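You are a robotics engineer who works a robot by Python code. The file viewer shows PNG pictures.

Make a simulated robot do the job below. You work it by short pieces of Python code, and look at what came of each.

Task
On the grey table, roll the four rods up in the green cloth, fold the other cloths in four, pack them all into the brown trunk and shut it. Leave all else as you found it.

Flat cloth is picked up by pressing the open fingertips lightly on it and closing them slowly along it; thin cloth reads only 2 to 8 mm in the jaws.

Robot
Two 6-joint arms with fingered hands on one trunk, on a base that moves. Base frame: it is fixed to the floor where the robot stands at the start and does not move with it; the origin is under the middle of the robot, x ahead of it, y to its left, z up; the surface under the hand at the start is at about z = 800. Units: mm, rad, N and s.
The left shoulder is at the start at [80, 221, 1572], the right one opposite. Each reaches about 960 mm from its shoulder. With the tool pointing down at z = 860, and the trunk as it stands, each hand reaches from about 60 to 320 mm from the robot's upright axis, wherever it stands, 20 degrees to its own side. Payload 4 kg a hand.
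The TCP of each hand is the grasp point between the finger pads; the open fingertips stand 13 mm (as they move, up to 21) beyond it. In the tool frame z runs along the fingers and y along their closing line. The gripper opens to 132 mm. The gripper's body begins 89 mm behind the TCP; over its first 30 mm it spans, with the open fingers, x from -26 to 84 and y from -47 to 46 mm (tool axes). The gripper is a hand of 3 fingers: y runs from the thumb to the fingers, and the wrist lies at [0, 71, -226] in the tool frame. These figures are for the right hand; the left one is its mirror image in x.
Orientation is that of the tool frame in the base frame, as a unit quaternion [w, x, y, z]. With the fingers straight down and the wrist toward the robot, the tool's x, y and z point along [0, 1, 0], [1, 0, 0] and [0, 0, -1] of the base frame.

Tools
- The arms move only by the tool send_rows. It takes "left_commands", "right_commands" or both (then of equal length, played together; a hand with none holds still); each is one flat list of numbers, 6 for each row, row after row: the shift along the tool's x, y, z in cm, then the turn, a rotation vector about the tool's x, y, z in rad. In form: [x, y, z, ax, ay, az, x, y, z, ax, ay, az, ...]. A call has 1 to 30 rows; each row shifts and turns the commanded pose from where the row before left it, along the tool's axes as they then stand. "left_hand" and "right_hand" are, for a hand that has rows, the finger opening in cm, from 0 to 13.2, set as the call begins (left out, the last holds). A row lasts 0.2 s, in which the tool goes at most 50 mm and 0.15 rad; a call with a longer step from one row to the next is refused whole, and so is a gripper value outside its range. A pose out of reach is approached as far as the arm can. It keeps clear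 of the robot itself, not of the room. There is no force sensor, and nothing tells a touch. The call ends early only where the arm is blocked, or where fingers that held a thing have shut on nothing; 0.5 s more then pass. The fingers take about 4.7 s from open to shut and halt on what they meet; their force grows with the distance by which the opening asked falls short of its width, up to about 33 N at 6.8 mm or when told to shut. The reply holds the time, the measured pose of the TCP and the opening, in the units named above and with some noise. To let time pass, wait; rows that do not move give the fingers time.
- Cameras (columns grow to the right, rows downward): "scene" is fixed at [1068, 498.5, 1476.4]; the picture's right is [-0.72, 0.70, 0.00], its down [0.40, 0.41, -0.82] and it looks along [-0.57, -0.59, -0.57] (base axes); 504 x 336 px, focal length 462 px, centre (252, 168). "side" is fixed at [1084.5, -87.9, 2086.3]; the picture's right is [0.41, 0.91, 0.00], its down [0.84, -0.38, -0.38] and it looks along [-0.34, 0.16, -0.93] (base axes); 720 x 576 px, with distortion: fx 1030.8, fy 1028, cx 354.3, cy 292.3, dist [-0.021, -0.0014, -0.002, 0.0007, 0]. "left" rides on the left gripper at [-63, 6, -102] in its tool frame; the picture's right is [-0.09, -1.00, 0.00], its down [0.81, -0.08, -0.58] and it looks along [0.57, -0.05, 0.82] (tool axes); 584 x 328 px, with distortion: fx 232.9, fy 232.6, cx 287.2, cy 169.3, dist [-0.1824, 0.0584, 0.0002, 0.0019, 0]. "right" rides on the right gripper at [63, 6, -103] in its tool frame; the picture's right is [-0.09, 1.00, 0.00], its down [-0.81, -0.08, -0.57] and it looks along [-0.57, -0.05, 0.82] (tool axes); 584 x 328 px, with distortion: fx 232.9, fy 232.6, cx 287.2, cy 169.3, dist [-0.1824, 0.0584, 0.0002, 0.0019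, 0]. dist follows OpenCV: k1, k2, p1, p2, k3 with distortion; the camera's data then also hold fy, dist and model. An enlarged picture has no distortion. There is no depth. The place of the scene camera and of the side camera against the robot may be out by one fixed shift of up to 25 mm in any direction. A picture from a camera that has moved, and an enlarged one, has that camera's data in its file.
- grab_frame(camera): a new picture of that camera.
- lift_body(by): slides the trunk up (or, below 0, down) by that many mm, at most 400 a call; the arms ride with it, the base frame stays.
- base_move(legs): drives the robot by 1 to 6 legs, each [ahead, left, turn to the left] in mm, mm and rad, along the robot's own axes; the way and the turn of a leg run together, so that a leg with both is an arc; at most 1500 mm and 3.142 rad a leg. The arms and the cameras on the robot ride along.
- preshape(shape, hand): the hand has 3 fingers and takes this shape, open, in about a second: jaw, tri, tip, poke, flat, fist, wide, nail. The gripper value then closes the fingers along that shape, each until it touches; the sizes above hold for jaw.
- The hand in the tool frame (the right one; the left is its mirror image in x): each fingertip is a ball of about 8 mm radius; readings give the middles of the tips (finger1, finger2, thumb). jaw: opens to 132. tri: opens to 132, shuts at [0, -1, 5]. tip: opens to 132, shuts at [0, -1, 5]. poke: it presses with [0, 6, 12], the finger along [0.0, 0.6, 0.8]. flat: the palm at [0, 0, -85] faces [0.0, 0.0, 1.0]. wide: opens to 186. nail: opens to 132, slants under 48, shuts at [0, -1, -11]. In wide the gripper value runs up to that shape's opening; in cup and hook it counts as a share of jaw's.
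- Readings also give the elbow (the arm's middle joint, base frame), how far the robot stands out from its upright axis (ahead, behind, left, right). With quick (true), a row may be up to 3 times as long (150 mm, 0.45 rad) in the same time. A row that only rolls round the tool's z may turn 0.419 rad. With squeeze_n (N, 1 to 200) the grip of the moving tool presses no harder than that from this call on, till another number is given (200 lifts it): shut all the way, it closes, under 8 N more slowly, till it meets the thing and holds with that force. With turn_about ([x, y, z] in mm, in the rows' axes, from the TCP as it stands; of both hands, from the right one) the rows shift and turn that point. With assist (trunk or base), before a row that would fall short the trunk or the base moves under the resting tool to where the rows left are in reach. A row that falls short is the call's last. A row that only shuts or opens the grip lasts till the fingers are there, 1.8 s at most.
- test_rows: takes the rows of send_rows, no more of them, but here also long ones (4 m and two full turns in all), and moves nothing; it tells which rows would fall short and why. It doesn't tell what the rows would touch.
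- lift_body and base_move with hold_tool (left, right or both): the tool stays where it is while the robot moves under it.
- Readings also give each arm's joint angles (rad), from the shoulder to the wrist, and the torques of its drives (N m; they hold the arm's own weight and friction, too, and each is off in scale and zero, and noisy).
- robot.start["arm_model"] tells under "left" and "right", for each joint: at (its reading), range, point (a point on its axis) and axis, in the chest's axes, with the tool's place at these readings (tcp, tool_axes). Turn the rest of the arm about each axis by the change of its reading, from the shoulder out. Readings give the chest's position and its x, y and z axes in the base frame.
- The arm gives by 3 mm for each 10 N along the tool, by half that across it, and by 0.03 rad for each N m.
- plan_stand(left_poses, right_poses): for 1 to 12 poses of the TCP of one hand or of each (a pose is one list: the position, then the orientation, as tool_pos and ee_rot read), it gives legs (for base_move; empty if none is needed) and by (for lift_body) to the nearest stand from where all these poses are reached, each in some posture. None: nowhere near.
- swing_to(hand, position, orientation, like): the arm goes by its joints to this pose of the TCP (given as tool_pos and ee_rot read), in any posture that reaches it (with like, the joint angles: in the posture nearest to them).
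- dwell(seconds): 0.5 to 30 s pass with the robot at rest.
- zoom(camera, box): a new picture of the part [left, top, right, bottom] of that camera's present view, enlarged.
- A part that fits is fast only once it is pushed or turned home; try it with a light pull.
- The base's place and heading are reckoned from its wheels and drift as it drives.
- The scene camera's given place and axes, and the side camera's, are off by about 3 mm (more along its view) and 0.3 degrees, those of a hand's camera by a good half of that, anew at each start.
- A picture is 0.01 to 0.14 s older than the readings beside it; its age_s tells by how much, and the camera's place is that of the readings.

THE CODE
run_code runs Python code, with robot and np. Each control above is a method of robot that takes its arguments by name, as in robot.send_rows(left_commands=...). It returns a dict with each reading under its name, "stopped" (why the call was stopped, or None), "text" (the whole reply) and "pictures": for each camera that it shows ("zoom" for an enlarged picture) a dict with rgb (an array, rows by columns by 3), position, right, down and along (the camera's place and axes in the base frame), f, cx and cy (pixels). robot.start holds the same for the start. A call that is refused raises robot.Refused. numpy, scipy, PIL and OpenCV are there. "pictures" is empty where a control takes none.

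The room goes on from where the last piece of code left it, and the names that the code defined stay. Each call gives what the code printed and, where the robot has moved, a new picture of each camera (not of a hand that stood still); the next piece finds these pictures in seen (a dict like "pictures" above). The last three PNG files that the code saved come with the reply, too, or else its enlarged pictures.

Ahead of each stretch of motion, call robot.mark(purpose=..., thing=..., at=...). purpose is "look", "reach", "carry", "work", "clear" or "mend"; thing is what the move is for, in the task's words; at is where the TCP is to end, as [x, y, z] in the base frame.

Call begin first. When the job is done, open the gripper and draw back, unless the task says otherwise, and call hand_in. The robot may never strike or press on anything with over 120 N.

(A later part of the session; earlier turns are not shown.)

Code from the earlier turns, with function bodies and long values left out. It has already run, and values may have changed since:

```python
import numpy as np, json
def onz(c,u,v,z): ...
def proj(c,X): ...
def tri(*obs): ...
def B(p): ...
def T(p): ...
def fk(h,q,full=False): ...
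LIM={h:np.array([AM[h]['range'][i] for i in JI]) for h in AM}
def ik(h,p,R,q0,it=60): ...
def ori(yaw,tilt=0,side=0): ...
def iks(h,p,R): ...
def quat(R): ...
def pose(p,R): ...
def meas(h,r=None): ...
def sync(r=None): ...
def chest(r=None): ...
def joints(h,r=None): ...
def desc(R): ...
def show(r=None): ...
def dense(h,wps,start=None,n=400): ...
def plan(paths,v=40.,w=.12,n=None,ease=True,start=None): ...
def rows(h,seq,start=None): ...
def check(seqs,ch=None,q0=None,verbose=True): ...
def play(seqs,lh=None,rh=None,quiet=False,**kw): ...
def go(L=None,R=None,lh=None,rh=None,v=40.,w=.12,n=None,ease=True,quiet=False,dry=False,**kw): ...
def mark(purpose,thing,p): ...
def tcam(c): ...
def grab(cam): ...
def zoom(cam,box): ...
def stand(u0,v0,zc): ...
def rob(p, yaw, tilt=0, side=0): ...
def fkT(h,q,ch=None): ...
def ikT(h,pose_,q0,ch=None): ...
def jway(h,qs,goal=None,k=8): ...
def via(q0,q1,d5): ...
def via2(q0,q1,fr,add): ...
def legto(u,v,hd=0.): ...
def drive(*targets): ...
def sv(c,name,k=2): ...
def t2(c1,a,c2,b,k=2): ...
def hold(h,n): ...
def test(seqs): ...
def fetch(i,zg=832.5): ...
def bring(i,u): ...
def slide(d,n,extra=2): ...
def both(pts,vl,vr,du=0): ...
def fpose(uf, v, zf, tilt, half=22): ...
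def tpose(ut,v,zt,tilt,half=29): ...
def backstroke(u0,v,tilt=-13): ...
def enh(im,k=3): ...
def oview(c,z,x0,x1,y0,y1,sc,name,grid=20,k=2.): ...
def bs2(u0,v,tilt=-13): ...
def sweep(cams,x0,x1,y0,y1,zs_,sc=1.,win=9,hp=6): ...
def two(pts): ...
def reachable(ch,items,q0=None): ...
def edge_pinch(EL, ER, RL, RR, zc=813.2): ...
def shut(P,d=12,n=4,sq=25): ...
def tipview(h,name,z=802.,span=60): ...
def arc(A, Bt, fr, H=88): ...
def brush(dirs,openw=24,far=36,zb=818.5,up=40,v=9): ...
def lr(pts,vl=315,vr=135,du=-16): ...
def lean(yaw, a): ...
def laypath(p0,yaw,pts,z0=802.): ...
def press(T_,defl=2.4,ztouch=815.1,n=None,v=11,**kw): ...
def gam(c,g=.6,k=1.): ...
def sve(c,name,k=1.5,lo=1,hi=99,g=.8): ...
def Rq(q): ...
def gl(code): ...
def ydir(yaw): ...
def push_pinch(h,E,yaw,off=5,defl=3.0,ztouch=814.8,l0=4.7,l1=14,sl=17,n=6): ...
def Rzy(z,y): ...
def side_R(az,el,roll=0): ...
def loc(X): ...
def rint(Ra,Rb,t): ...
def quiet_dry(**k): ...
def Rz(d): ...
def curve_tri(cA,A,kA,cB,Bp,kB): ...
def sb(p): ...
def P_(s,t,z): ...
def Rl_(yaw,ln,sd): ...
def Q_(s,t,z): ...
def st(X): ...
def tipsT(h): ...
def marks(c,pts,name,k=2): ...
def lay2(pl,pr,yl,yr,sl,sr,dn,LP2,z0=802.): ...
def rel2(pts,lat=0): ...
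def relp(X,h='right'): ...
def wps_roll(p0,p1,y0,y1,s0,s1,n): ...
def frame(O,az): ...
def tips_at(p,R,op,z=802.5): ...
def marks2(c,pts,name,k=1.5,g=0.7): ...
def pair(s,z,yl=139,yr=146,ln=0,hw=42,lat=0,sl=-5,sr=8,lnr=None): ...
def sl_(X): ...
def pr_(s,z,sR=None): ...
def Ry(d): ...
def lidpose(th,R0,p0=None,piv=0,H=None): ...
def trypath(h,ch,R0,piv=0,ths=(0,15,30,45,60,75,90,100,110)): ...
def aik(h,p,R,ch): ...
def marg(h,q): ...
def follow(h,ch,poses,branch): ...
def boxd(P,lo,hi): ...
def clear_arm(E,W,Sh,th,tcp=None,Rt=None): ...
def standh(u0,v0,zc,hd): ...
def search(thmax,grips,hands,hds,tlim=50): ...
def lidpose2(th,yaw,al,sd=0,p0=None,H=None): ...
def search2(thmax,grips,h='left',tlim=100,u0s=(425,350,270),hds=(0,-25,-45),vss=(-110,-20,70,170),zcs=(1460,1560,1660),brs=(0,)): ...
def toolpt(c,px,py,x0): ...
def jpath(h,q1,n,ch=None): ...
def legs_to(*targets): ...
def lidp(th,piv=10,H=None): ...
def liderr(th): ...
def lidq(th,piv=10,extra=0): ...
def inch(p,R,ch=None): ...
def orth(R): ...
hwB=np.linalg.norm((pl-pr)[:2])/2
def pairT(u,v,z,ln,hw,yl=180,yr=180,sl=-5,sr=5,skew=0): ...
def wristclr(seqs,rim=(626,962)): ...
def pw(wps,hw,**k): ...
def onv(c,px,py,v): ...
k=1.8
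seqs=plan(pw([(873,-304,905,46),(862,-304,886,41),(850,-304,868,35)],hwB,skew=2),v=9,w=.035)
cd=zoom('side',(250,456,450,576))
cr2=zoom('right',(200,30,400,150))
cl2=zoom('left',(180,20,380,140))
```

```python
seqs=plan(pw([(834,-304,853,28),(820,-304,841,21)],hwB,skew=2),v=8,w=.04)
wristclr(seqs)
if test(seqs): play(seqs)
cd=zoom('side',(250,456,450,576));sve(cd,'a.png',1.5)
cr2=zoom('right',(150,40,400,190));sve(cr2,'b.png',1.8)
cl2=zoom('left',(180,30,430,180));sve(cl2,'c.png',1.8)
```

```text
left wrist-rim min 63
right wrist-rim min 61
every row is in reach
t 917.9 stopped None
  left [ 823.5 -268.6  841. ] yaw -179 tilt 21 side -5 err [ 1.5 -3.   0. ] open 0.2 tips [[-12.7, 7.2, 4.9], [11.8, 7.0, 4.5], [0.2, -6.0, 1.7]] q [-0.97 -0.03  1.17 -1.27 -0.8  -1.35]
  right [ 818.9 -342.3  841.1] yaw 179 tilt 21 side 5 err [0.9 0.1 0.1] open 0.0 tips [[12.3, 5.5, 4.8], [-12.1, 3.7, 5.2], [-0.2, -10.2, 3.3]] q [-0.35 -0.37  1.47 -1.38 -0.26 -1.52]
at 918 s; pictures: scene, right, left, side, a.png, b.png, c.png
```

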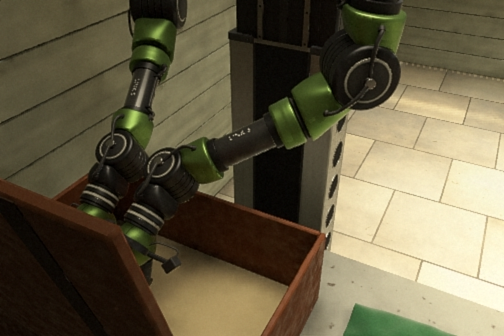

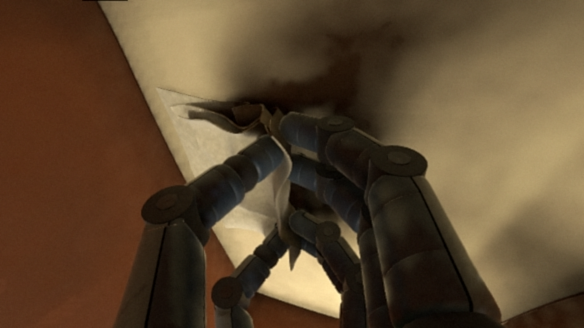

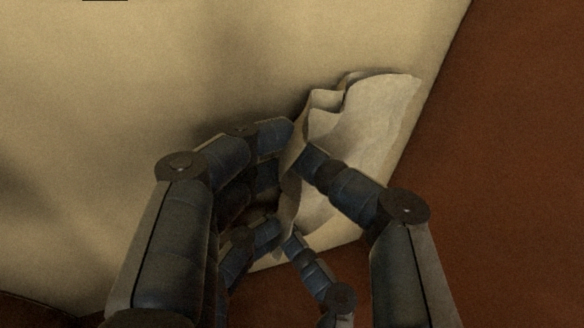

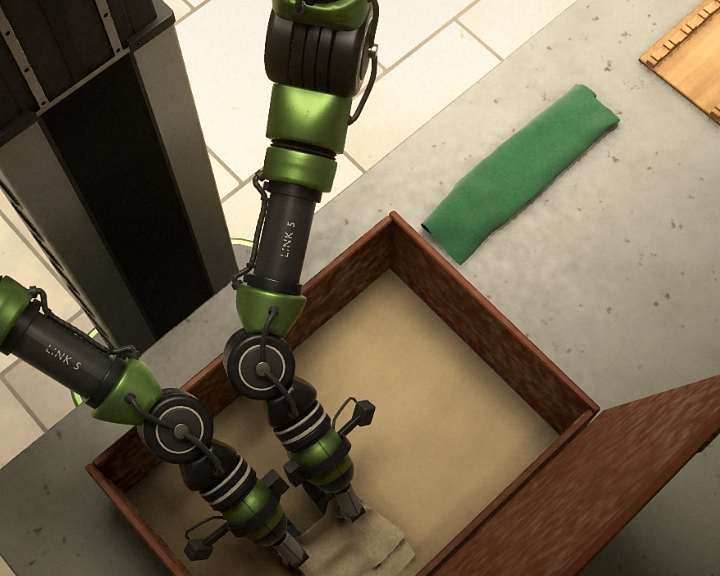

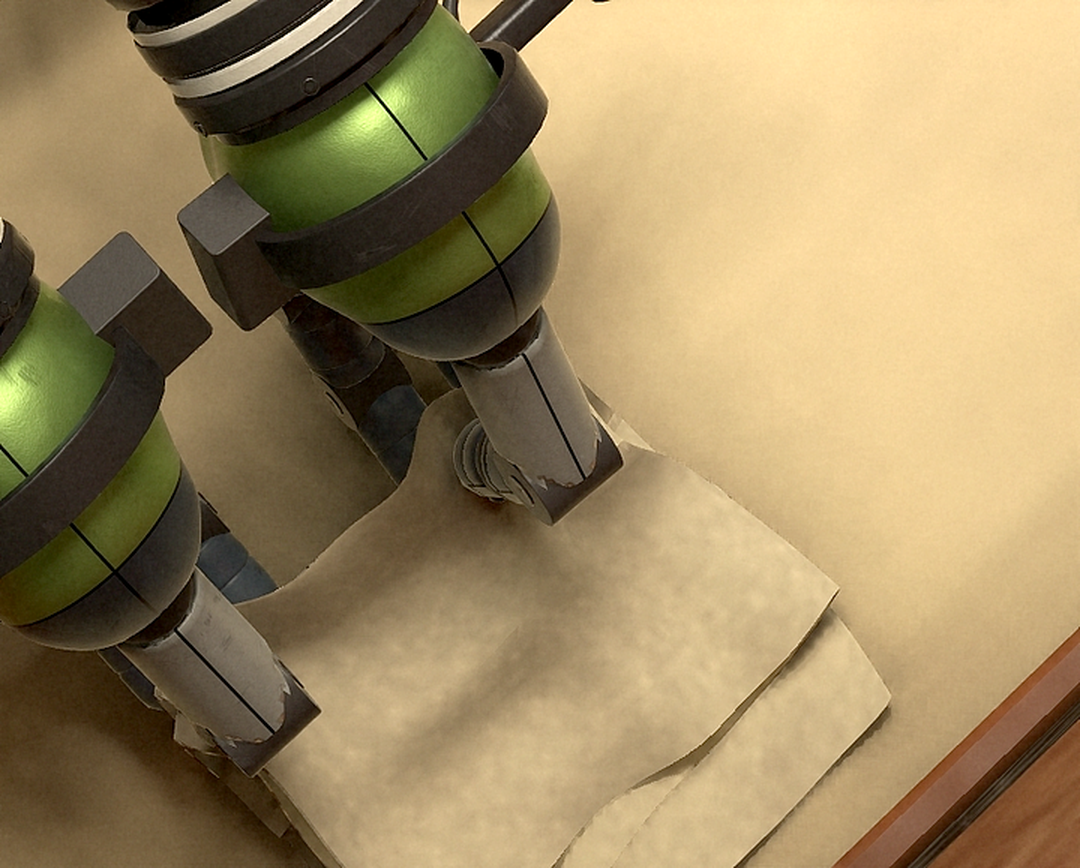

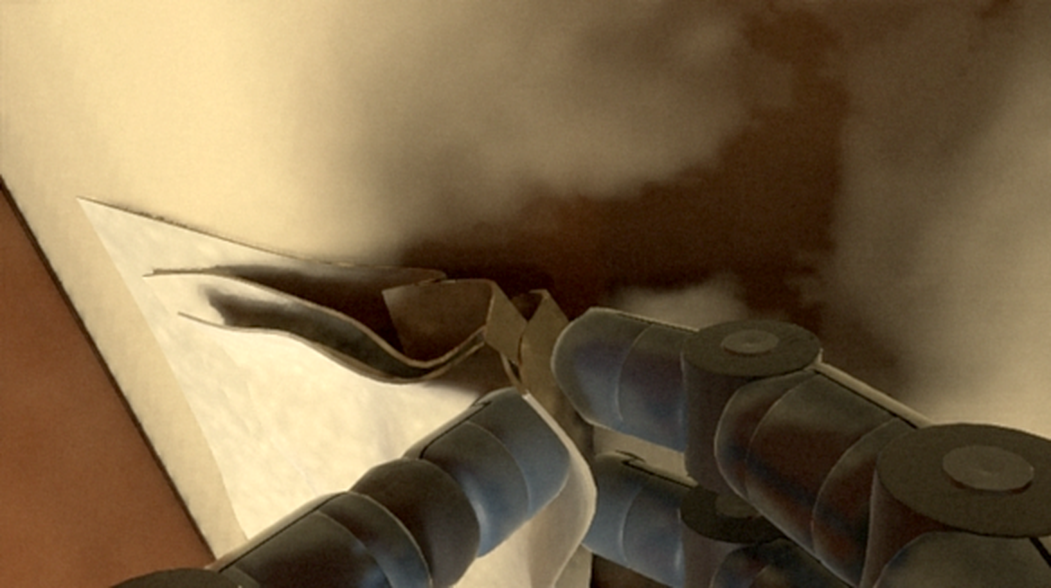

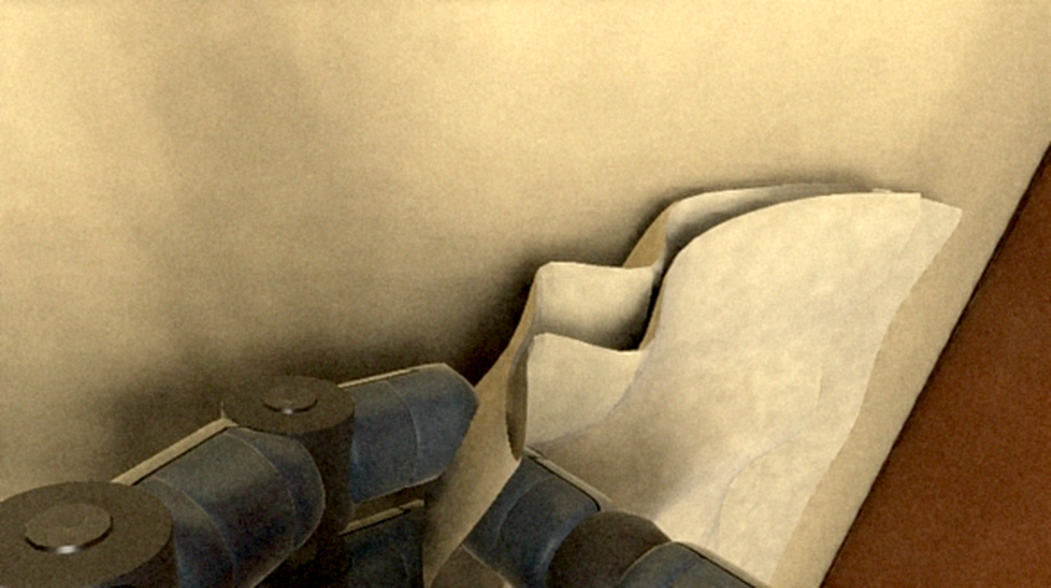

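```python
mark('clear','beige cloth',(750,-304,870))
seqs=plan(pw([(808,-304,836,15)],hwB,skew=2),n=5,ease=False)
wristclr(seqs);play(seqs,lh=26,rh=26,quiet=True)
seqs=plan(pw([(790,-304,838,10),(765,-304,846,6),(748,-304,868,4)],hwB,skew=2),v=9,w=.04)
wristclr(seqs)
if test(seqs): play(seqs)
cd=zoom('side',(250,456,450,576));sve(cd,'a.png',1.5)
cr2=zoom('right',(60,20,360,200));sve(cr2,'b.png',1.8)
cl2=zoom('left',(220,20,520,200));sve(cl2,'c.png',1.8)
```

```text
left wrist-rim min 83
right wrist-rim min 80
left wrist-rim min 94
right wrist-rim min 92
every row is in reach
t 923.0 stopped None
  left [ 751.1 -267.1  867.8] yaw -180 tilt 4 side -5 err [ 1.1 -1.5 -0.2] open 26.0 tips [[-11.7, 21.0, 5.2], [11.8, 22.0, 5.2], [-0.6, -22.3, 3.0]] q [-1.   -0.13  1.47 -0.74 -0.95 -1.79]
  right [ 747.6 -343.1  868. ] yaw 180 tilt 4 side 5 err [ 1.6 -0.7  0. ] open 26.8 tips [[11.6, 21.5, 4.8], [-12.0, 21.1, 4.5], [-0.4, -22.1, 4.0]] q [-0.37 -0.48  1.74 -0.4  -0.55 -2.46]
at 923 s; pictures: scene, right, left, side, a.png, b.png, c.png
```

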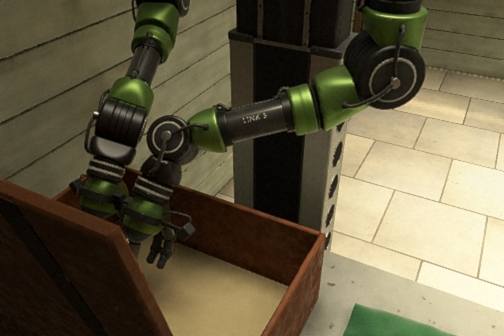

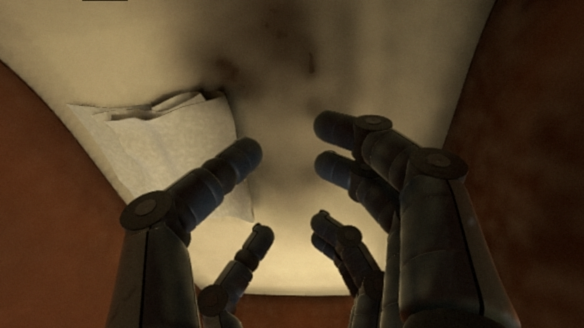

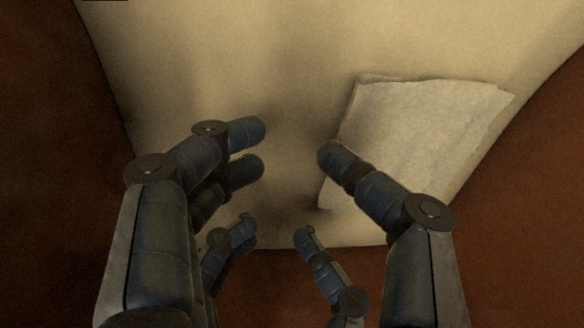

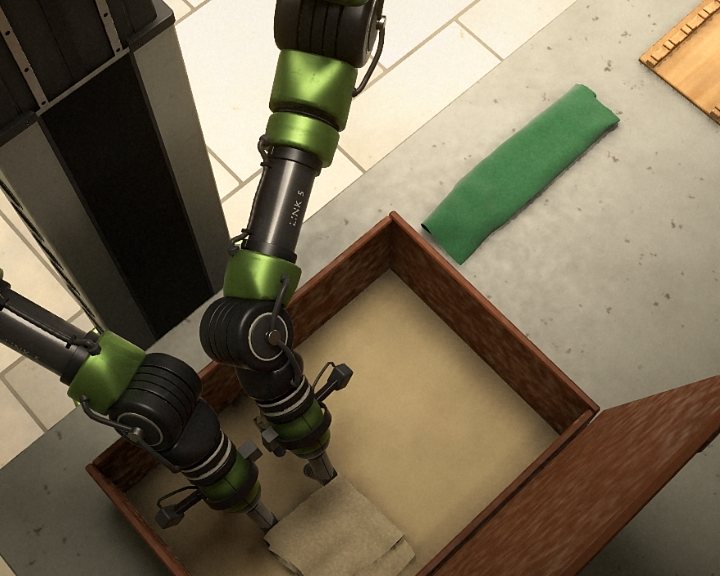

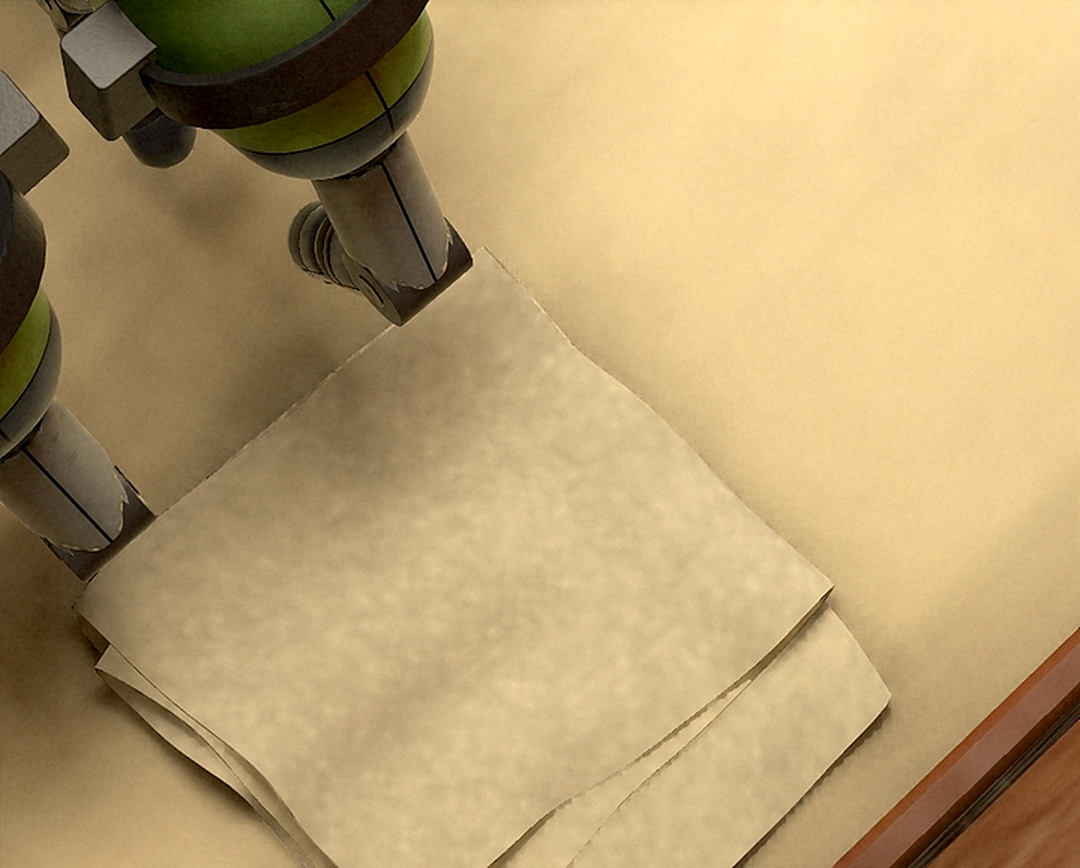

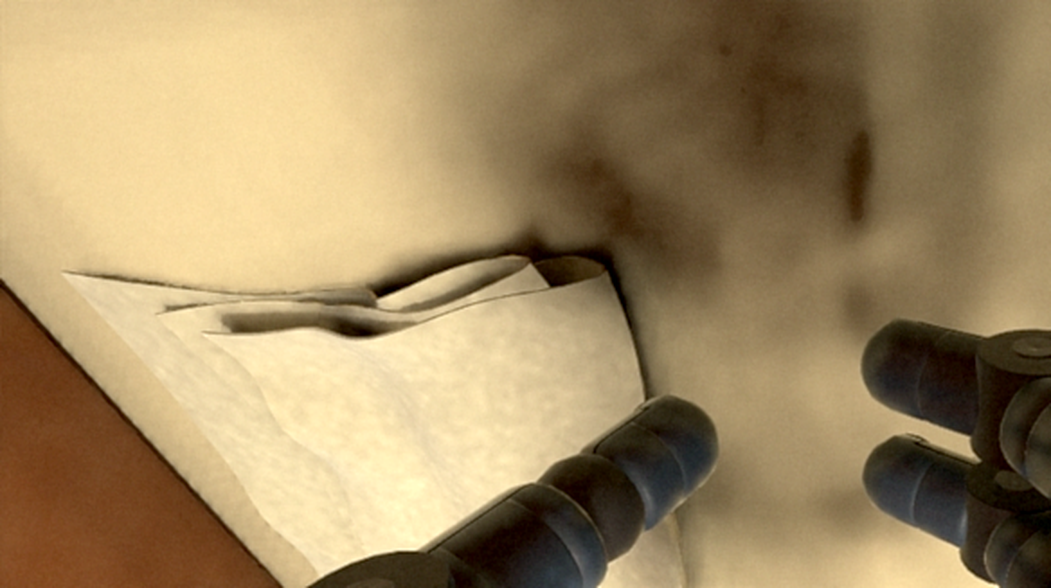

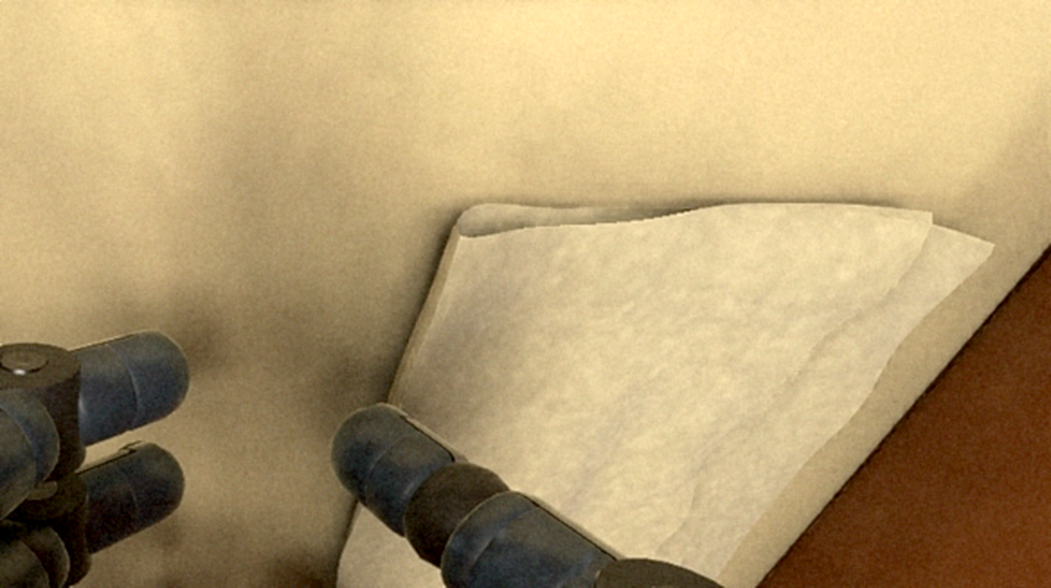

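```python
cr=grab('right');cl=grab('left')
oview(cr,817,740,960,-410,-200,4,'a.png');oview(cl,817,740,960,-410,-200,4,'b.png')
```

```text
at 923 s; pictures: a.png, b.png
```

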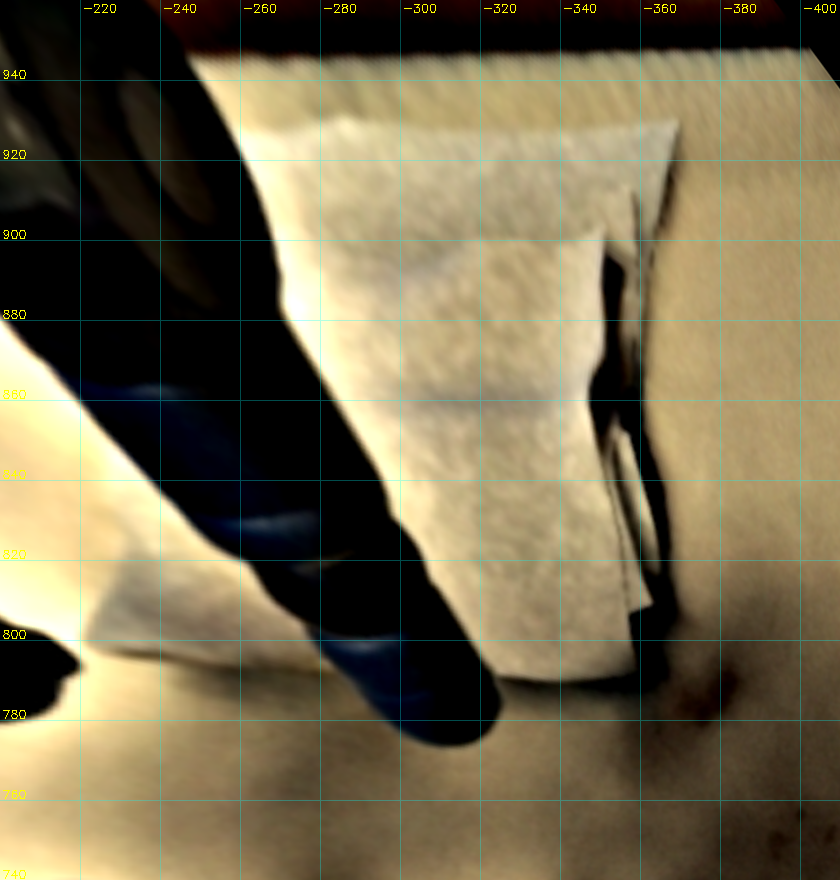

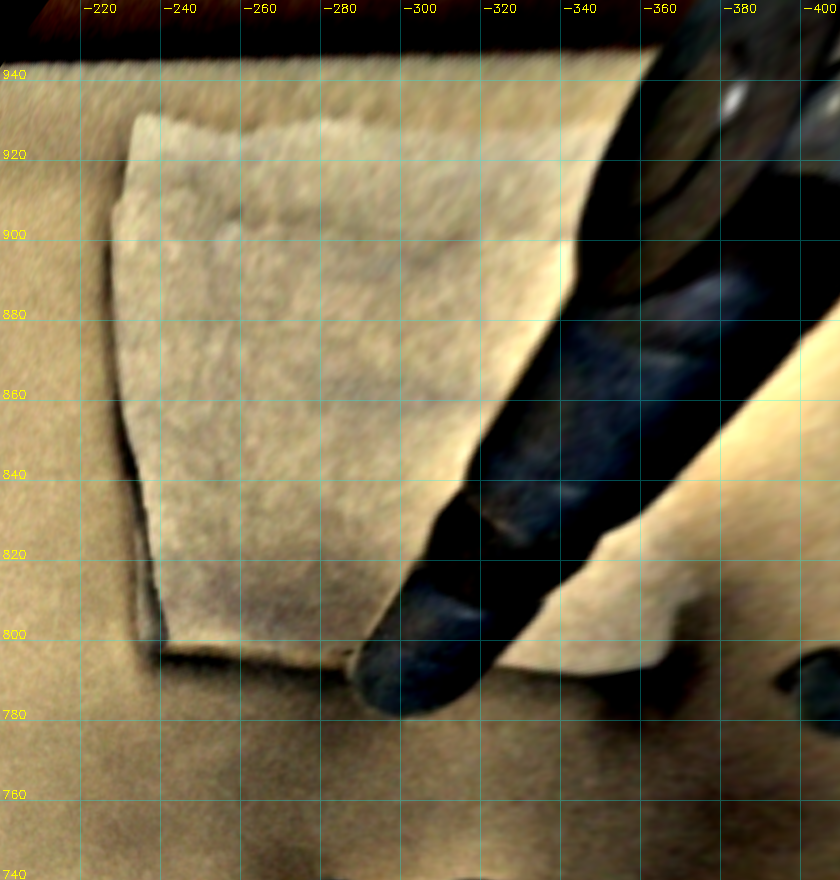

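```python
def pairY(c,z,yaw,ln,hw,sl=-5,sr=5,yl=0,yr=0):
    lat=Rz(yaw-180)@np.array([0,1.,0]); c=np.array([c[0],c[1],z],float)
    return (c+hw*lat,Rl_(yaw+yl,ln,sl)),(c-hw*lat,Rl_(yaw+yr,ln,sr))
def best(h,p,R,ch):
    out=None
    for q,el,W in aik(h,p,R,ch):
        mg=np.minimum(q-LIM[h][:,0],LIM[h][:,1]-q)
        if q[4]<0 and abs(q[0])<2 and (out is None or mg.min()>out[0]): out=(mg.min(),q,el,mg)
    return out
for v0 in (470,500,530):
  for zc in (1400,1450,1490):
    s=''
    for z,ln in ((816,-1),(1060,0)):
        a,b=pairY((851,792),z,224,ln,31,-9,9)
        for h,(p,R) in zip(('left','right'),(a,b)):
            o=best(h,p,R,stand(420,v0,zc)); s+=' | '+(h[0]+' %.2f j%d el%d'%(o[0],o[3].argmin()+1,o[2][2]) if o else 'none')
    print(v0,zc,s)
```

```text
470 1400  | l 0.34 j6 el1029 | r 0.04 j6 el1102 | l 0.06 j3 el1026 | r 0.06 j6 el1126
470 1450  | l 0.37 j6 el1078 | r 0.02 j6 el1169 | l 0.13 j3 el1073 | r 0.06 j6 el1162
470 1490  | l 0.40 j6 el1117 | none | l 0.20 j3 el1114 | r 0.06 j6 el1194
500 1400  | l 0.46 j6 el1031 | r -0.00 j6 el1084 | l 0.04 j3 el1025 | r 0.04 j6 el1112
500 1450  | l 0.50 j6 el1080 | r -0.02 j6 el1143 | l 0.11 j3 el1073 | r 0.03 j6 el1148
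500 1490  | l 0.54 j6 el1119 | r -0.06 j6 el1202 | l 0.18 j3 el1115 | r 0.03 j6 el1180
530 1400  | l 0.54 j3 el1032 | r -0.05 j6 el1069 | l 0.02 j3 el1024 | r 0.01 j6 el1100
530 1450  | l 0.64 j6 el1081 | r -0.07 j6 el1125 | l 0.09 j3 el1073 | r 0.00 j6 el1136
530 1490  | l 0.69 j6 el1120 | r -0.10 j6 el1175 | l 0.17 j3 el1115 | r -0.01 j6 el1168
at 923 s; pictures: none, as the robot has not moved
```

```python
ch=chest();print(ch[0].round(0))
off=ch[0]-np.array([422,480,1440.])
def shift(pr,off): return (pr[0]+off,pr[1])
aO,bO=pairY((845,786),950,220,0,33,-9,9,1,-3)
aO=shift(aO,off);bO=shift(bO,off)
w1=pairY((755,-296),975,181,3,38,-6,6)
w2=pairY((790,-170),1070,192,2,36,-8,8)
seqs=plan({'left':[w1[0],w2[0],aO],'right':[w1[1],w2[1],bO]},v=42,w=.1)
check(seqs);ok=test(seqs);print(aO[0],bO[0])
for h,sq in seqs.items(): print(h,[tuple(p.round(0)) for p,R in sq[::2]])
```

```text
[ 415. -207. 1578.]
left 16 rows; ik err 0.0 margins [0.88 0.79 0.26 2.16 0.7  0.28] max dq 0.13 end [ 0.33 -0.26  2.25 -0.13 -1.29 -2.72]
right 16 rows; ik err 0.0 margins [0.97 0.64 0.37 2.52 0.75 0.19] max dq 0.14 end [-0.9   0.47  1.36 -0.06 -1.12 -2.81]
every row is in reach
[ 816.77966425  123.78446433 1088.3       ] [ 859.20364648   73.22553108 1088.3       ]
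left [(np.float64(750.0), np.float64(-265.0), np.float64(884.0)), (np.float64(753.0), np.float64(-261.0), np.float64(955.0)), (np.float64(761.0), np.float64(-234.0), np.float64(1015.0)), (np.float64(777.0), np.float64(-164.0), np.float64(1061.0)), (np.float64(789.0), np.float64(-97.0), np.float64(1075.0)), (np.float64(799.0), np.float64(-29.0), np.float64(1082.0)), (np.float64(809.0), np.float64(43.0), np.float64(1087.0)), (np.float64(816.0), np.float64(110.0), np.float64(1088.0))]
right [(np.float64(747.0), np.float64(-342.0), np.float64(884.0)), (np.float64(753.0), np.float64(-337.0), np.float64(955.0)), (np.float64(766.0), np.float64(-309.0), np.float64(1015.0)), (np.float64(789.0), np.float64(-236.0), np.float64(1061.0)), (np.float64(808.0), np.float64(-165.0), np.float64(1075.0)), (np.float64(826.0), np.float64(-92.0), np.float64(1082.0)), (np.float64(843.0), np.float64(-14.0), np.float64(1087.0)), (np.float64(857.0), np.float64(58.0), np.float64(1088.0))]
at 923 s; pictures: scene, side
```

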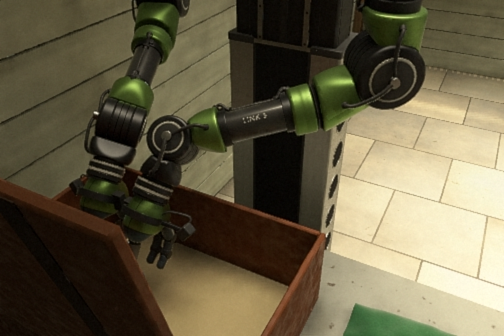

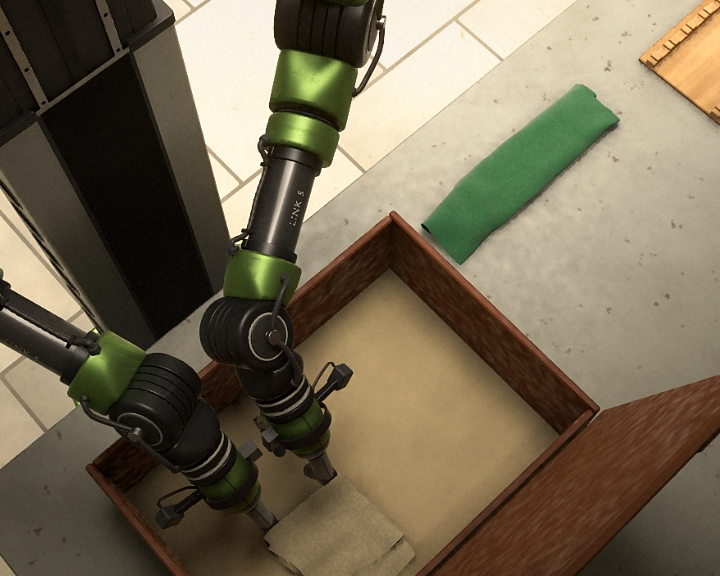

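```python
mark('reach','orange cloth',(851,792,816))
play(seqs,lh=46,rh=46,quiet=True)
r=robot.base_move(legs=legs_to((416,480,0)));sync(r);print(r['stopped'],r['robot x, y, heading'])
r=robot.lift_body(by=-140);sync(r);show(r);print(chest()[0].round(0))
cr=grab('right');cl=grab('left')
oview(cr,806,740,1020,690,960,3.3,'a.png');oview(cl,806,740,1020,690,960,3.3,'b.png')
```

```text
None [246.5, 587.6, 0.315]
t 933.8 stopped None
  left [822.6 812.  948.7] yaw -140 tilt 6 side -7 err [0. 0. 0.] open 45.2 tips [[-12.0, 30.9, 5.0], [12.3, 30.6, 4.7], [-0.3, -32.0, 4.7]] q [ 0.33 -0.27  2.26 -0.13 -1.29 -2.72]
  right [865.2 761.2 948.7] yaw -144 tilt -6 side 7 err [0. 0. 0.] open 46.0 tips [[11.8, 31.8, 5.1], [-12.3, 31.4, 5.1], [0.3, -31.8, 4.0]] q [-0.9   0.45  1.39 -0.06 -1.13 -2.81]
[ 418.  488. 1438.]
at 934 s; pictures: scene, right, left, side, a.png, b.png
```

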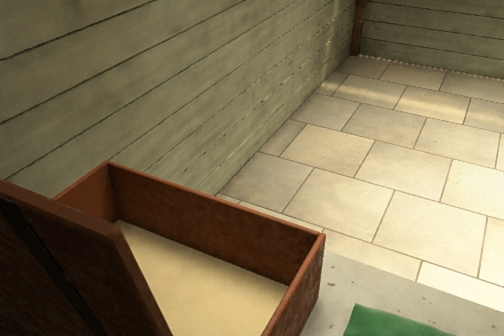

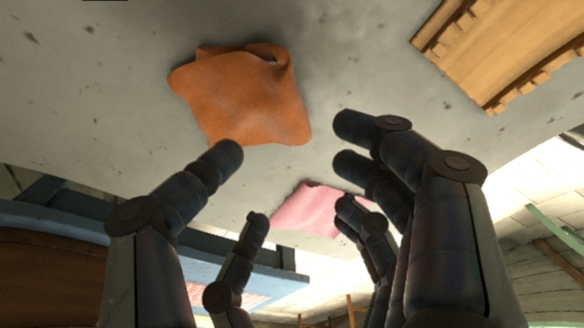

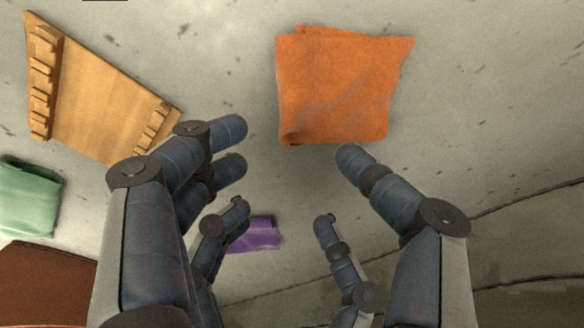

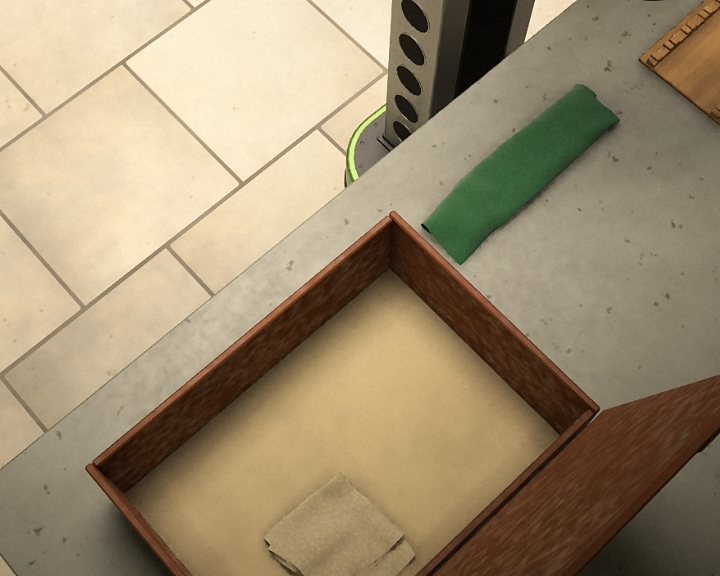

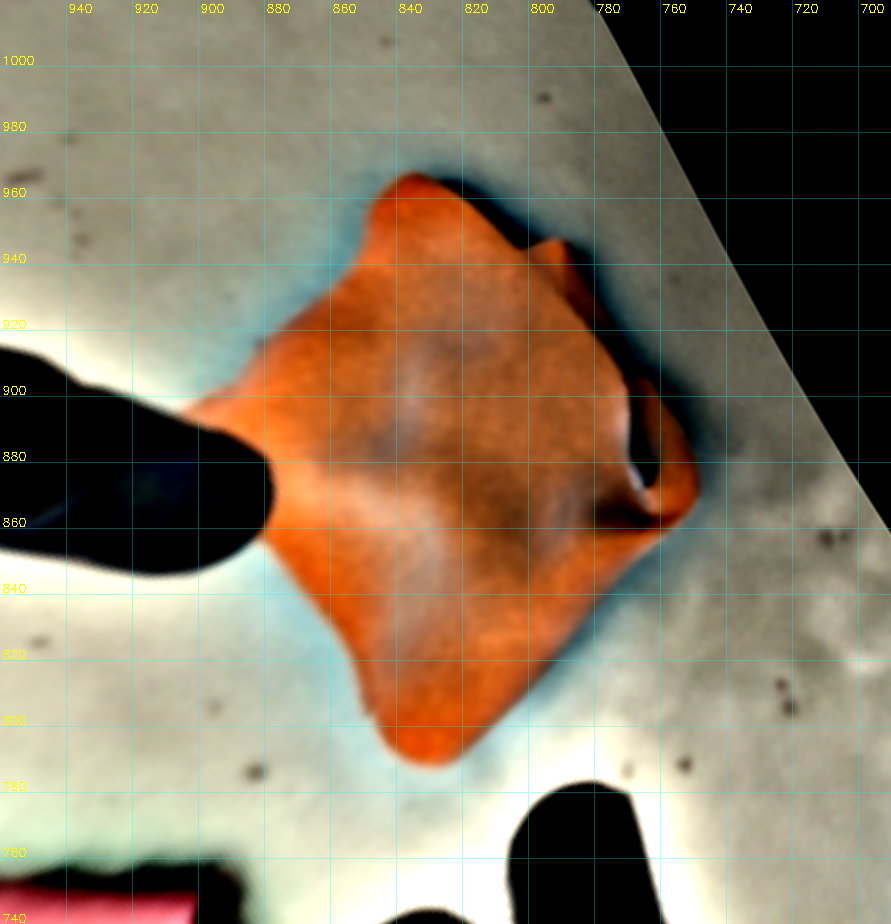

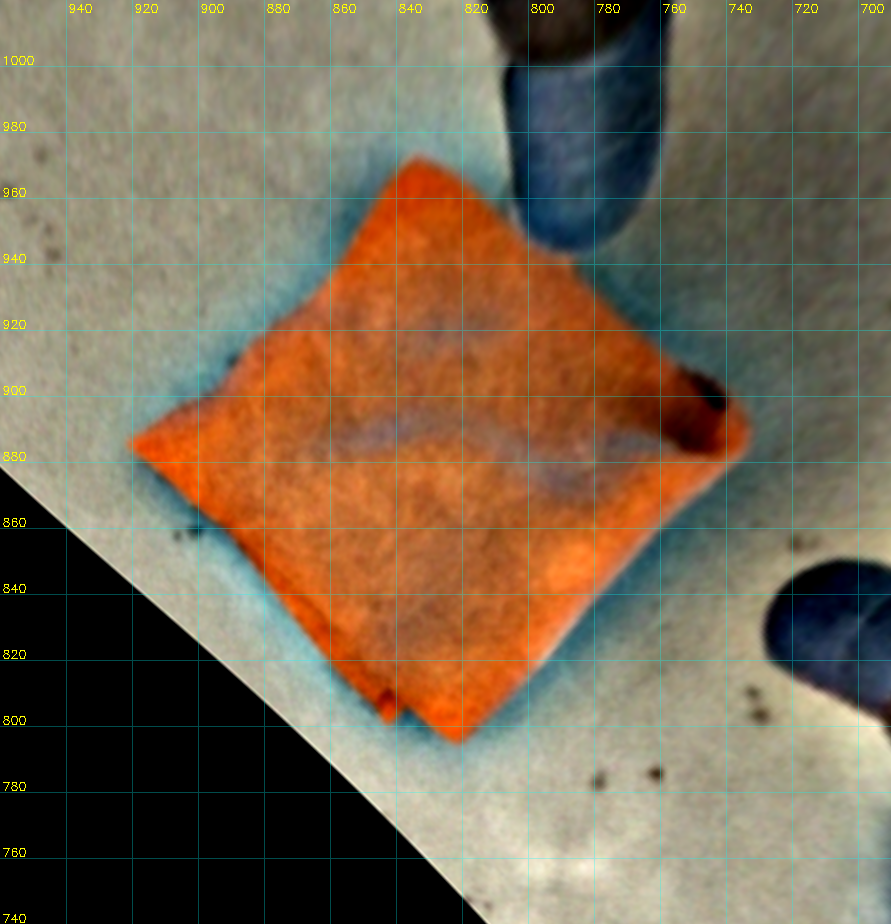

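```python
cr2=zoom('right',(140,20,340,170));sve(cr2,'b.png',2)
cl2=zoom('left',(250,10,440,160));sve(cl2,'a.png',2)
```

```text
at 934 s; pictures: b.png, a.png
```

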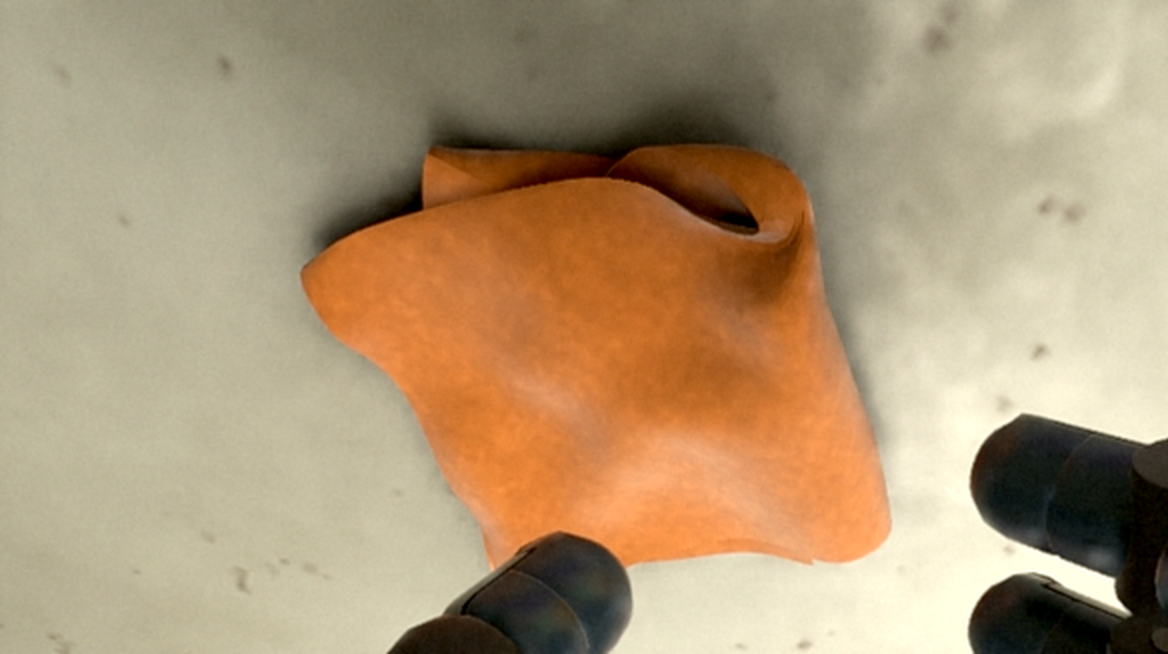

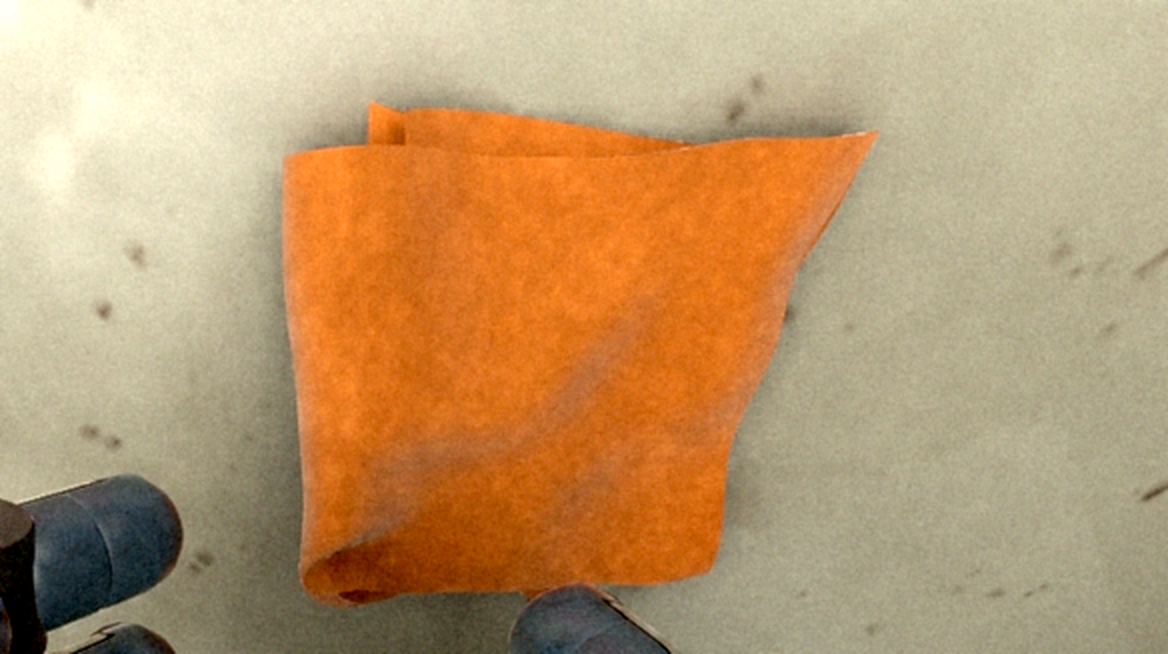

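```python
cO=(848.6,799.3);hwO=34.
aO,bO=pairY(cO,838,226,-1.2,hwO,-7,7,-3,-7)
for h,(p,R) in zip(('left','right'),pairY(cO,815,226,-1.2,hwO,-7,7,-3,-7)):
    o=best(h,p,R,chest());print(h,p.round(0),o[3].round(2))
seqs=plan({'left':[aO],'right':[bO]},v=25)
check(seqs)
if test(seqs):
    play(seqs)
    cr=grab('right');cl=grab('left')
    for h,c,n in (('right',cr,'a.png'),('left',cl,'b.png')):
        tp=np.vstack([tipsT('left'),tipsT('right')]);tp[:,2]=805
        marks(c,tp,n)
    print(tipsT('left').round(1),tipsT('right').round(1))
```

```text
left [824. 823. 815.] [1.54 0.88 0.69 2.64 1.07 0.4 ]
right [873. 776. 815.] [0.96 1.59 0.75 2.78 1.33 0.18]
left 7 rows; ik err 0.0 margins [1.54 0.87 0.33 2.66 0.74 0.29] max dq 0.06 end [ 0.33 -0.27  1.94 -0.21 -1.01 -2.63]
right 7 rows; ik err 0.0 margins [0.96 1.61 0.87 2.79 0.91 0.17] max dq 0.10 end [-0.91  0.55  0.9  -0.07 -0.77 -2.83]
every row is in reach
t 935.7 stopped None
  left [823.9 822.2 837.3] yaw -137 tilt 4 side -6 err [-0.2 -0.7 -0.7] open 45.2 tips [[-12.0, 30.9, 5.0], [12.3, 30.6, 4.7], [-0.3, -32.0, 4.7]] q [ 0.33 -0.28  1.95 -0.2  -1.01 -2.63]
  right [872.9 775.1 837.8] yaw -141 tilt -5 side 5 err [-0.1 -0.6 -0.2] open 46.0 tips [[11.8, 31.8, 5.1], [-12.3, 31.4, 5.1], [0.3, -31.8, 4.0]] q [-0.92  0.54  0.93 -0.08 -0.78 -2.83]
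[[793.5 809.3 831.5]
 [810.2 792.  834.8]
 [847.4 843.8 831.9]] [[855.2 746.3 832. ]
 [840.4 765.2 834.9]
 [897.4 795.2 833.1]]
at 936 s; pictures: scene, right, left, side, a.png, b.png
```

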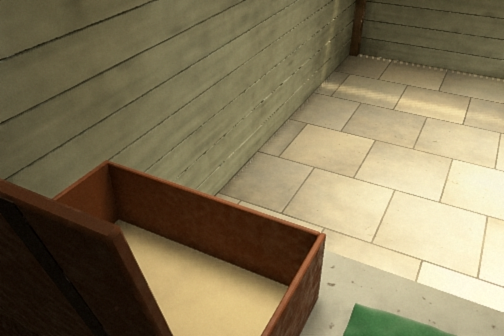

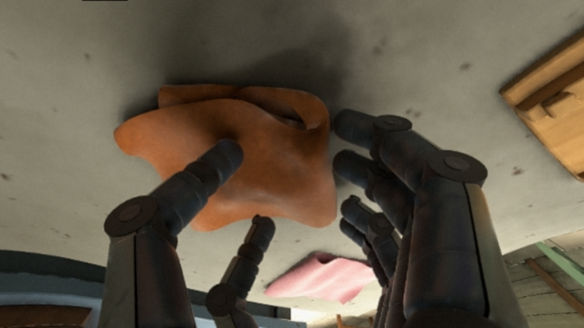

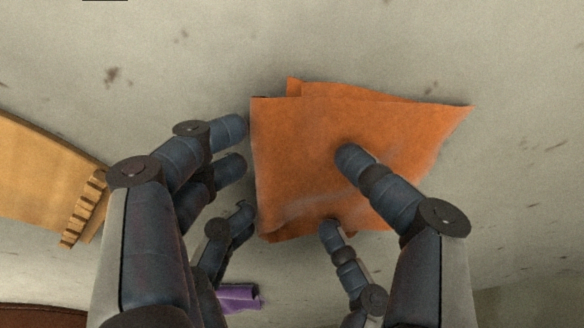

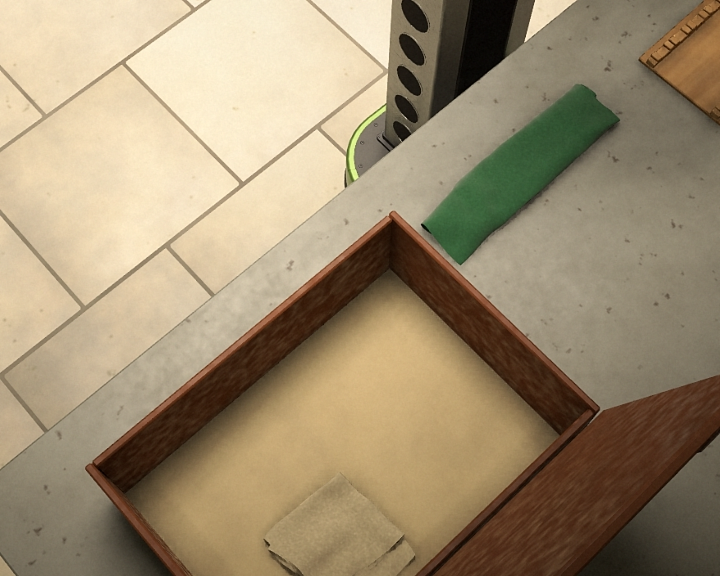

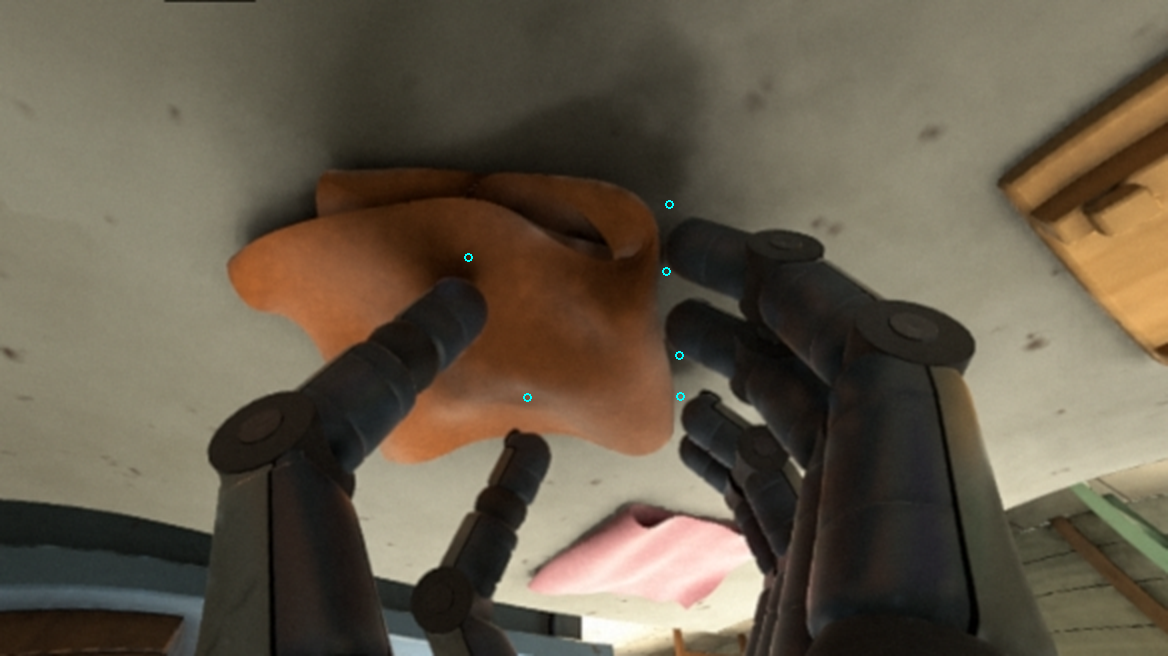

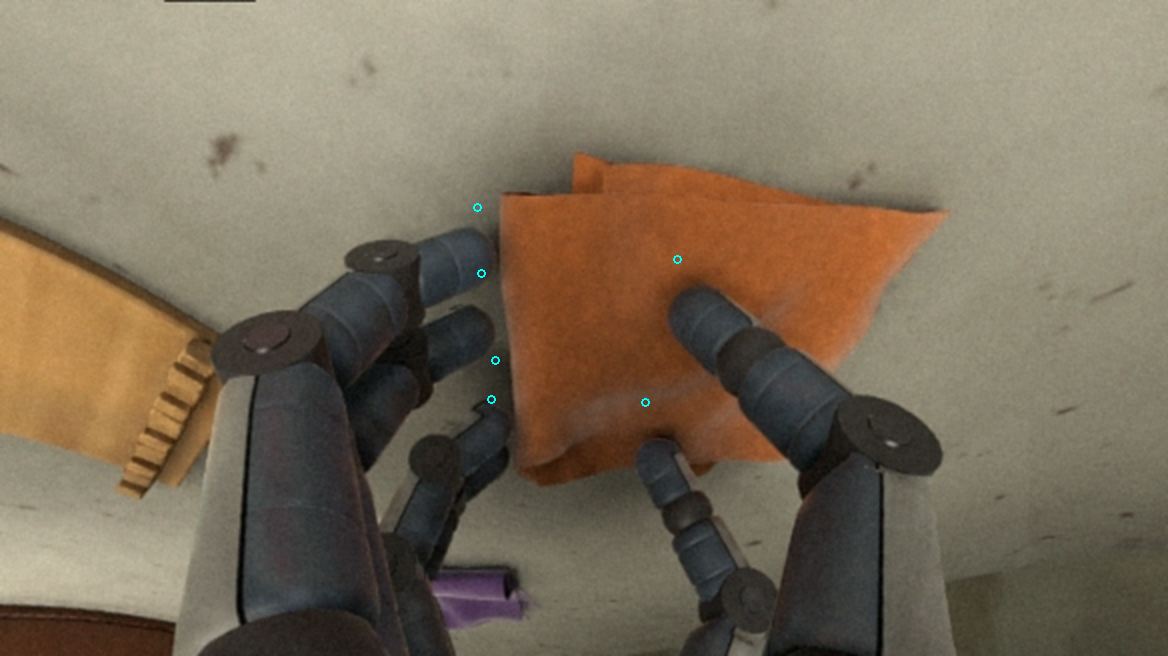

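```python
nO=np.array([np.cos(np.radians(44)),np.sin(np.radians(44)),0])
aO,bO=pairY((846.5,797.1),838,226,-1.2,hwO,-7,7,-3,-7)
press({'left':(aO[0][0],aO[0][1],aO[1]),'right':(bO[0][0],bO[0][1],bO[1])},defl=1.8,ztouch=816.4)
cr=grab('right');cl=grab('left');sve(cr,'a.png',1.8);sve(cl,'b.png',1.8)
```

```text
left free [-0.2 -0.7 -0.7] cmd z 815.3 meas [822.7 821.2 816.5] give 1.9
right free [-0.1 -0.6 -0.2] cmd z 814.8 meas [871.3 774.2 816.3] give 1.7
at 937 s; pictures: scene, right, left, side, a.png, b.png
```

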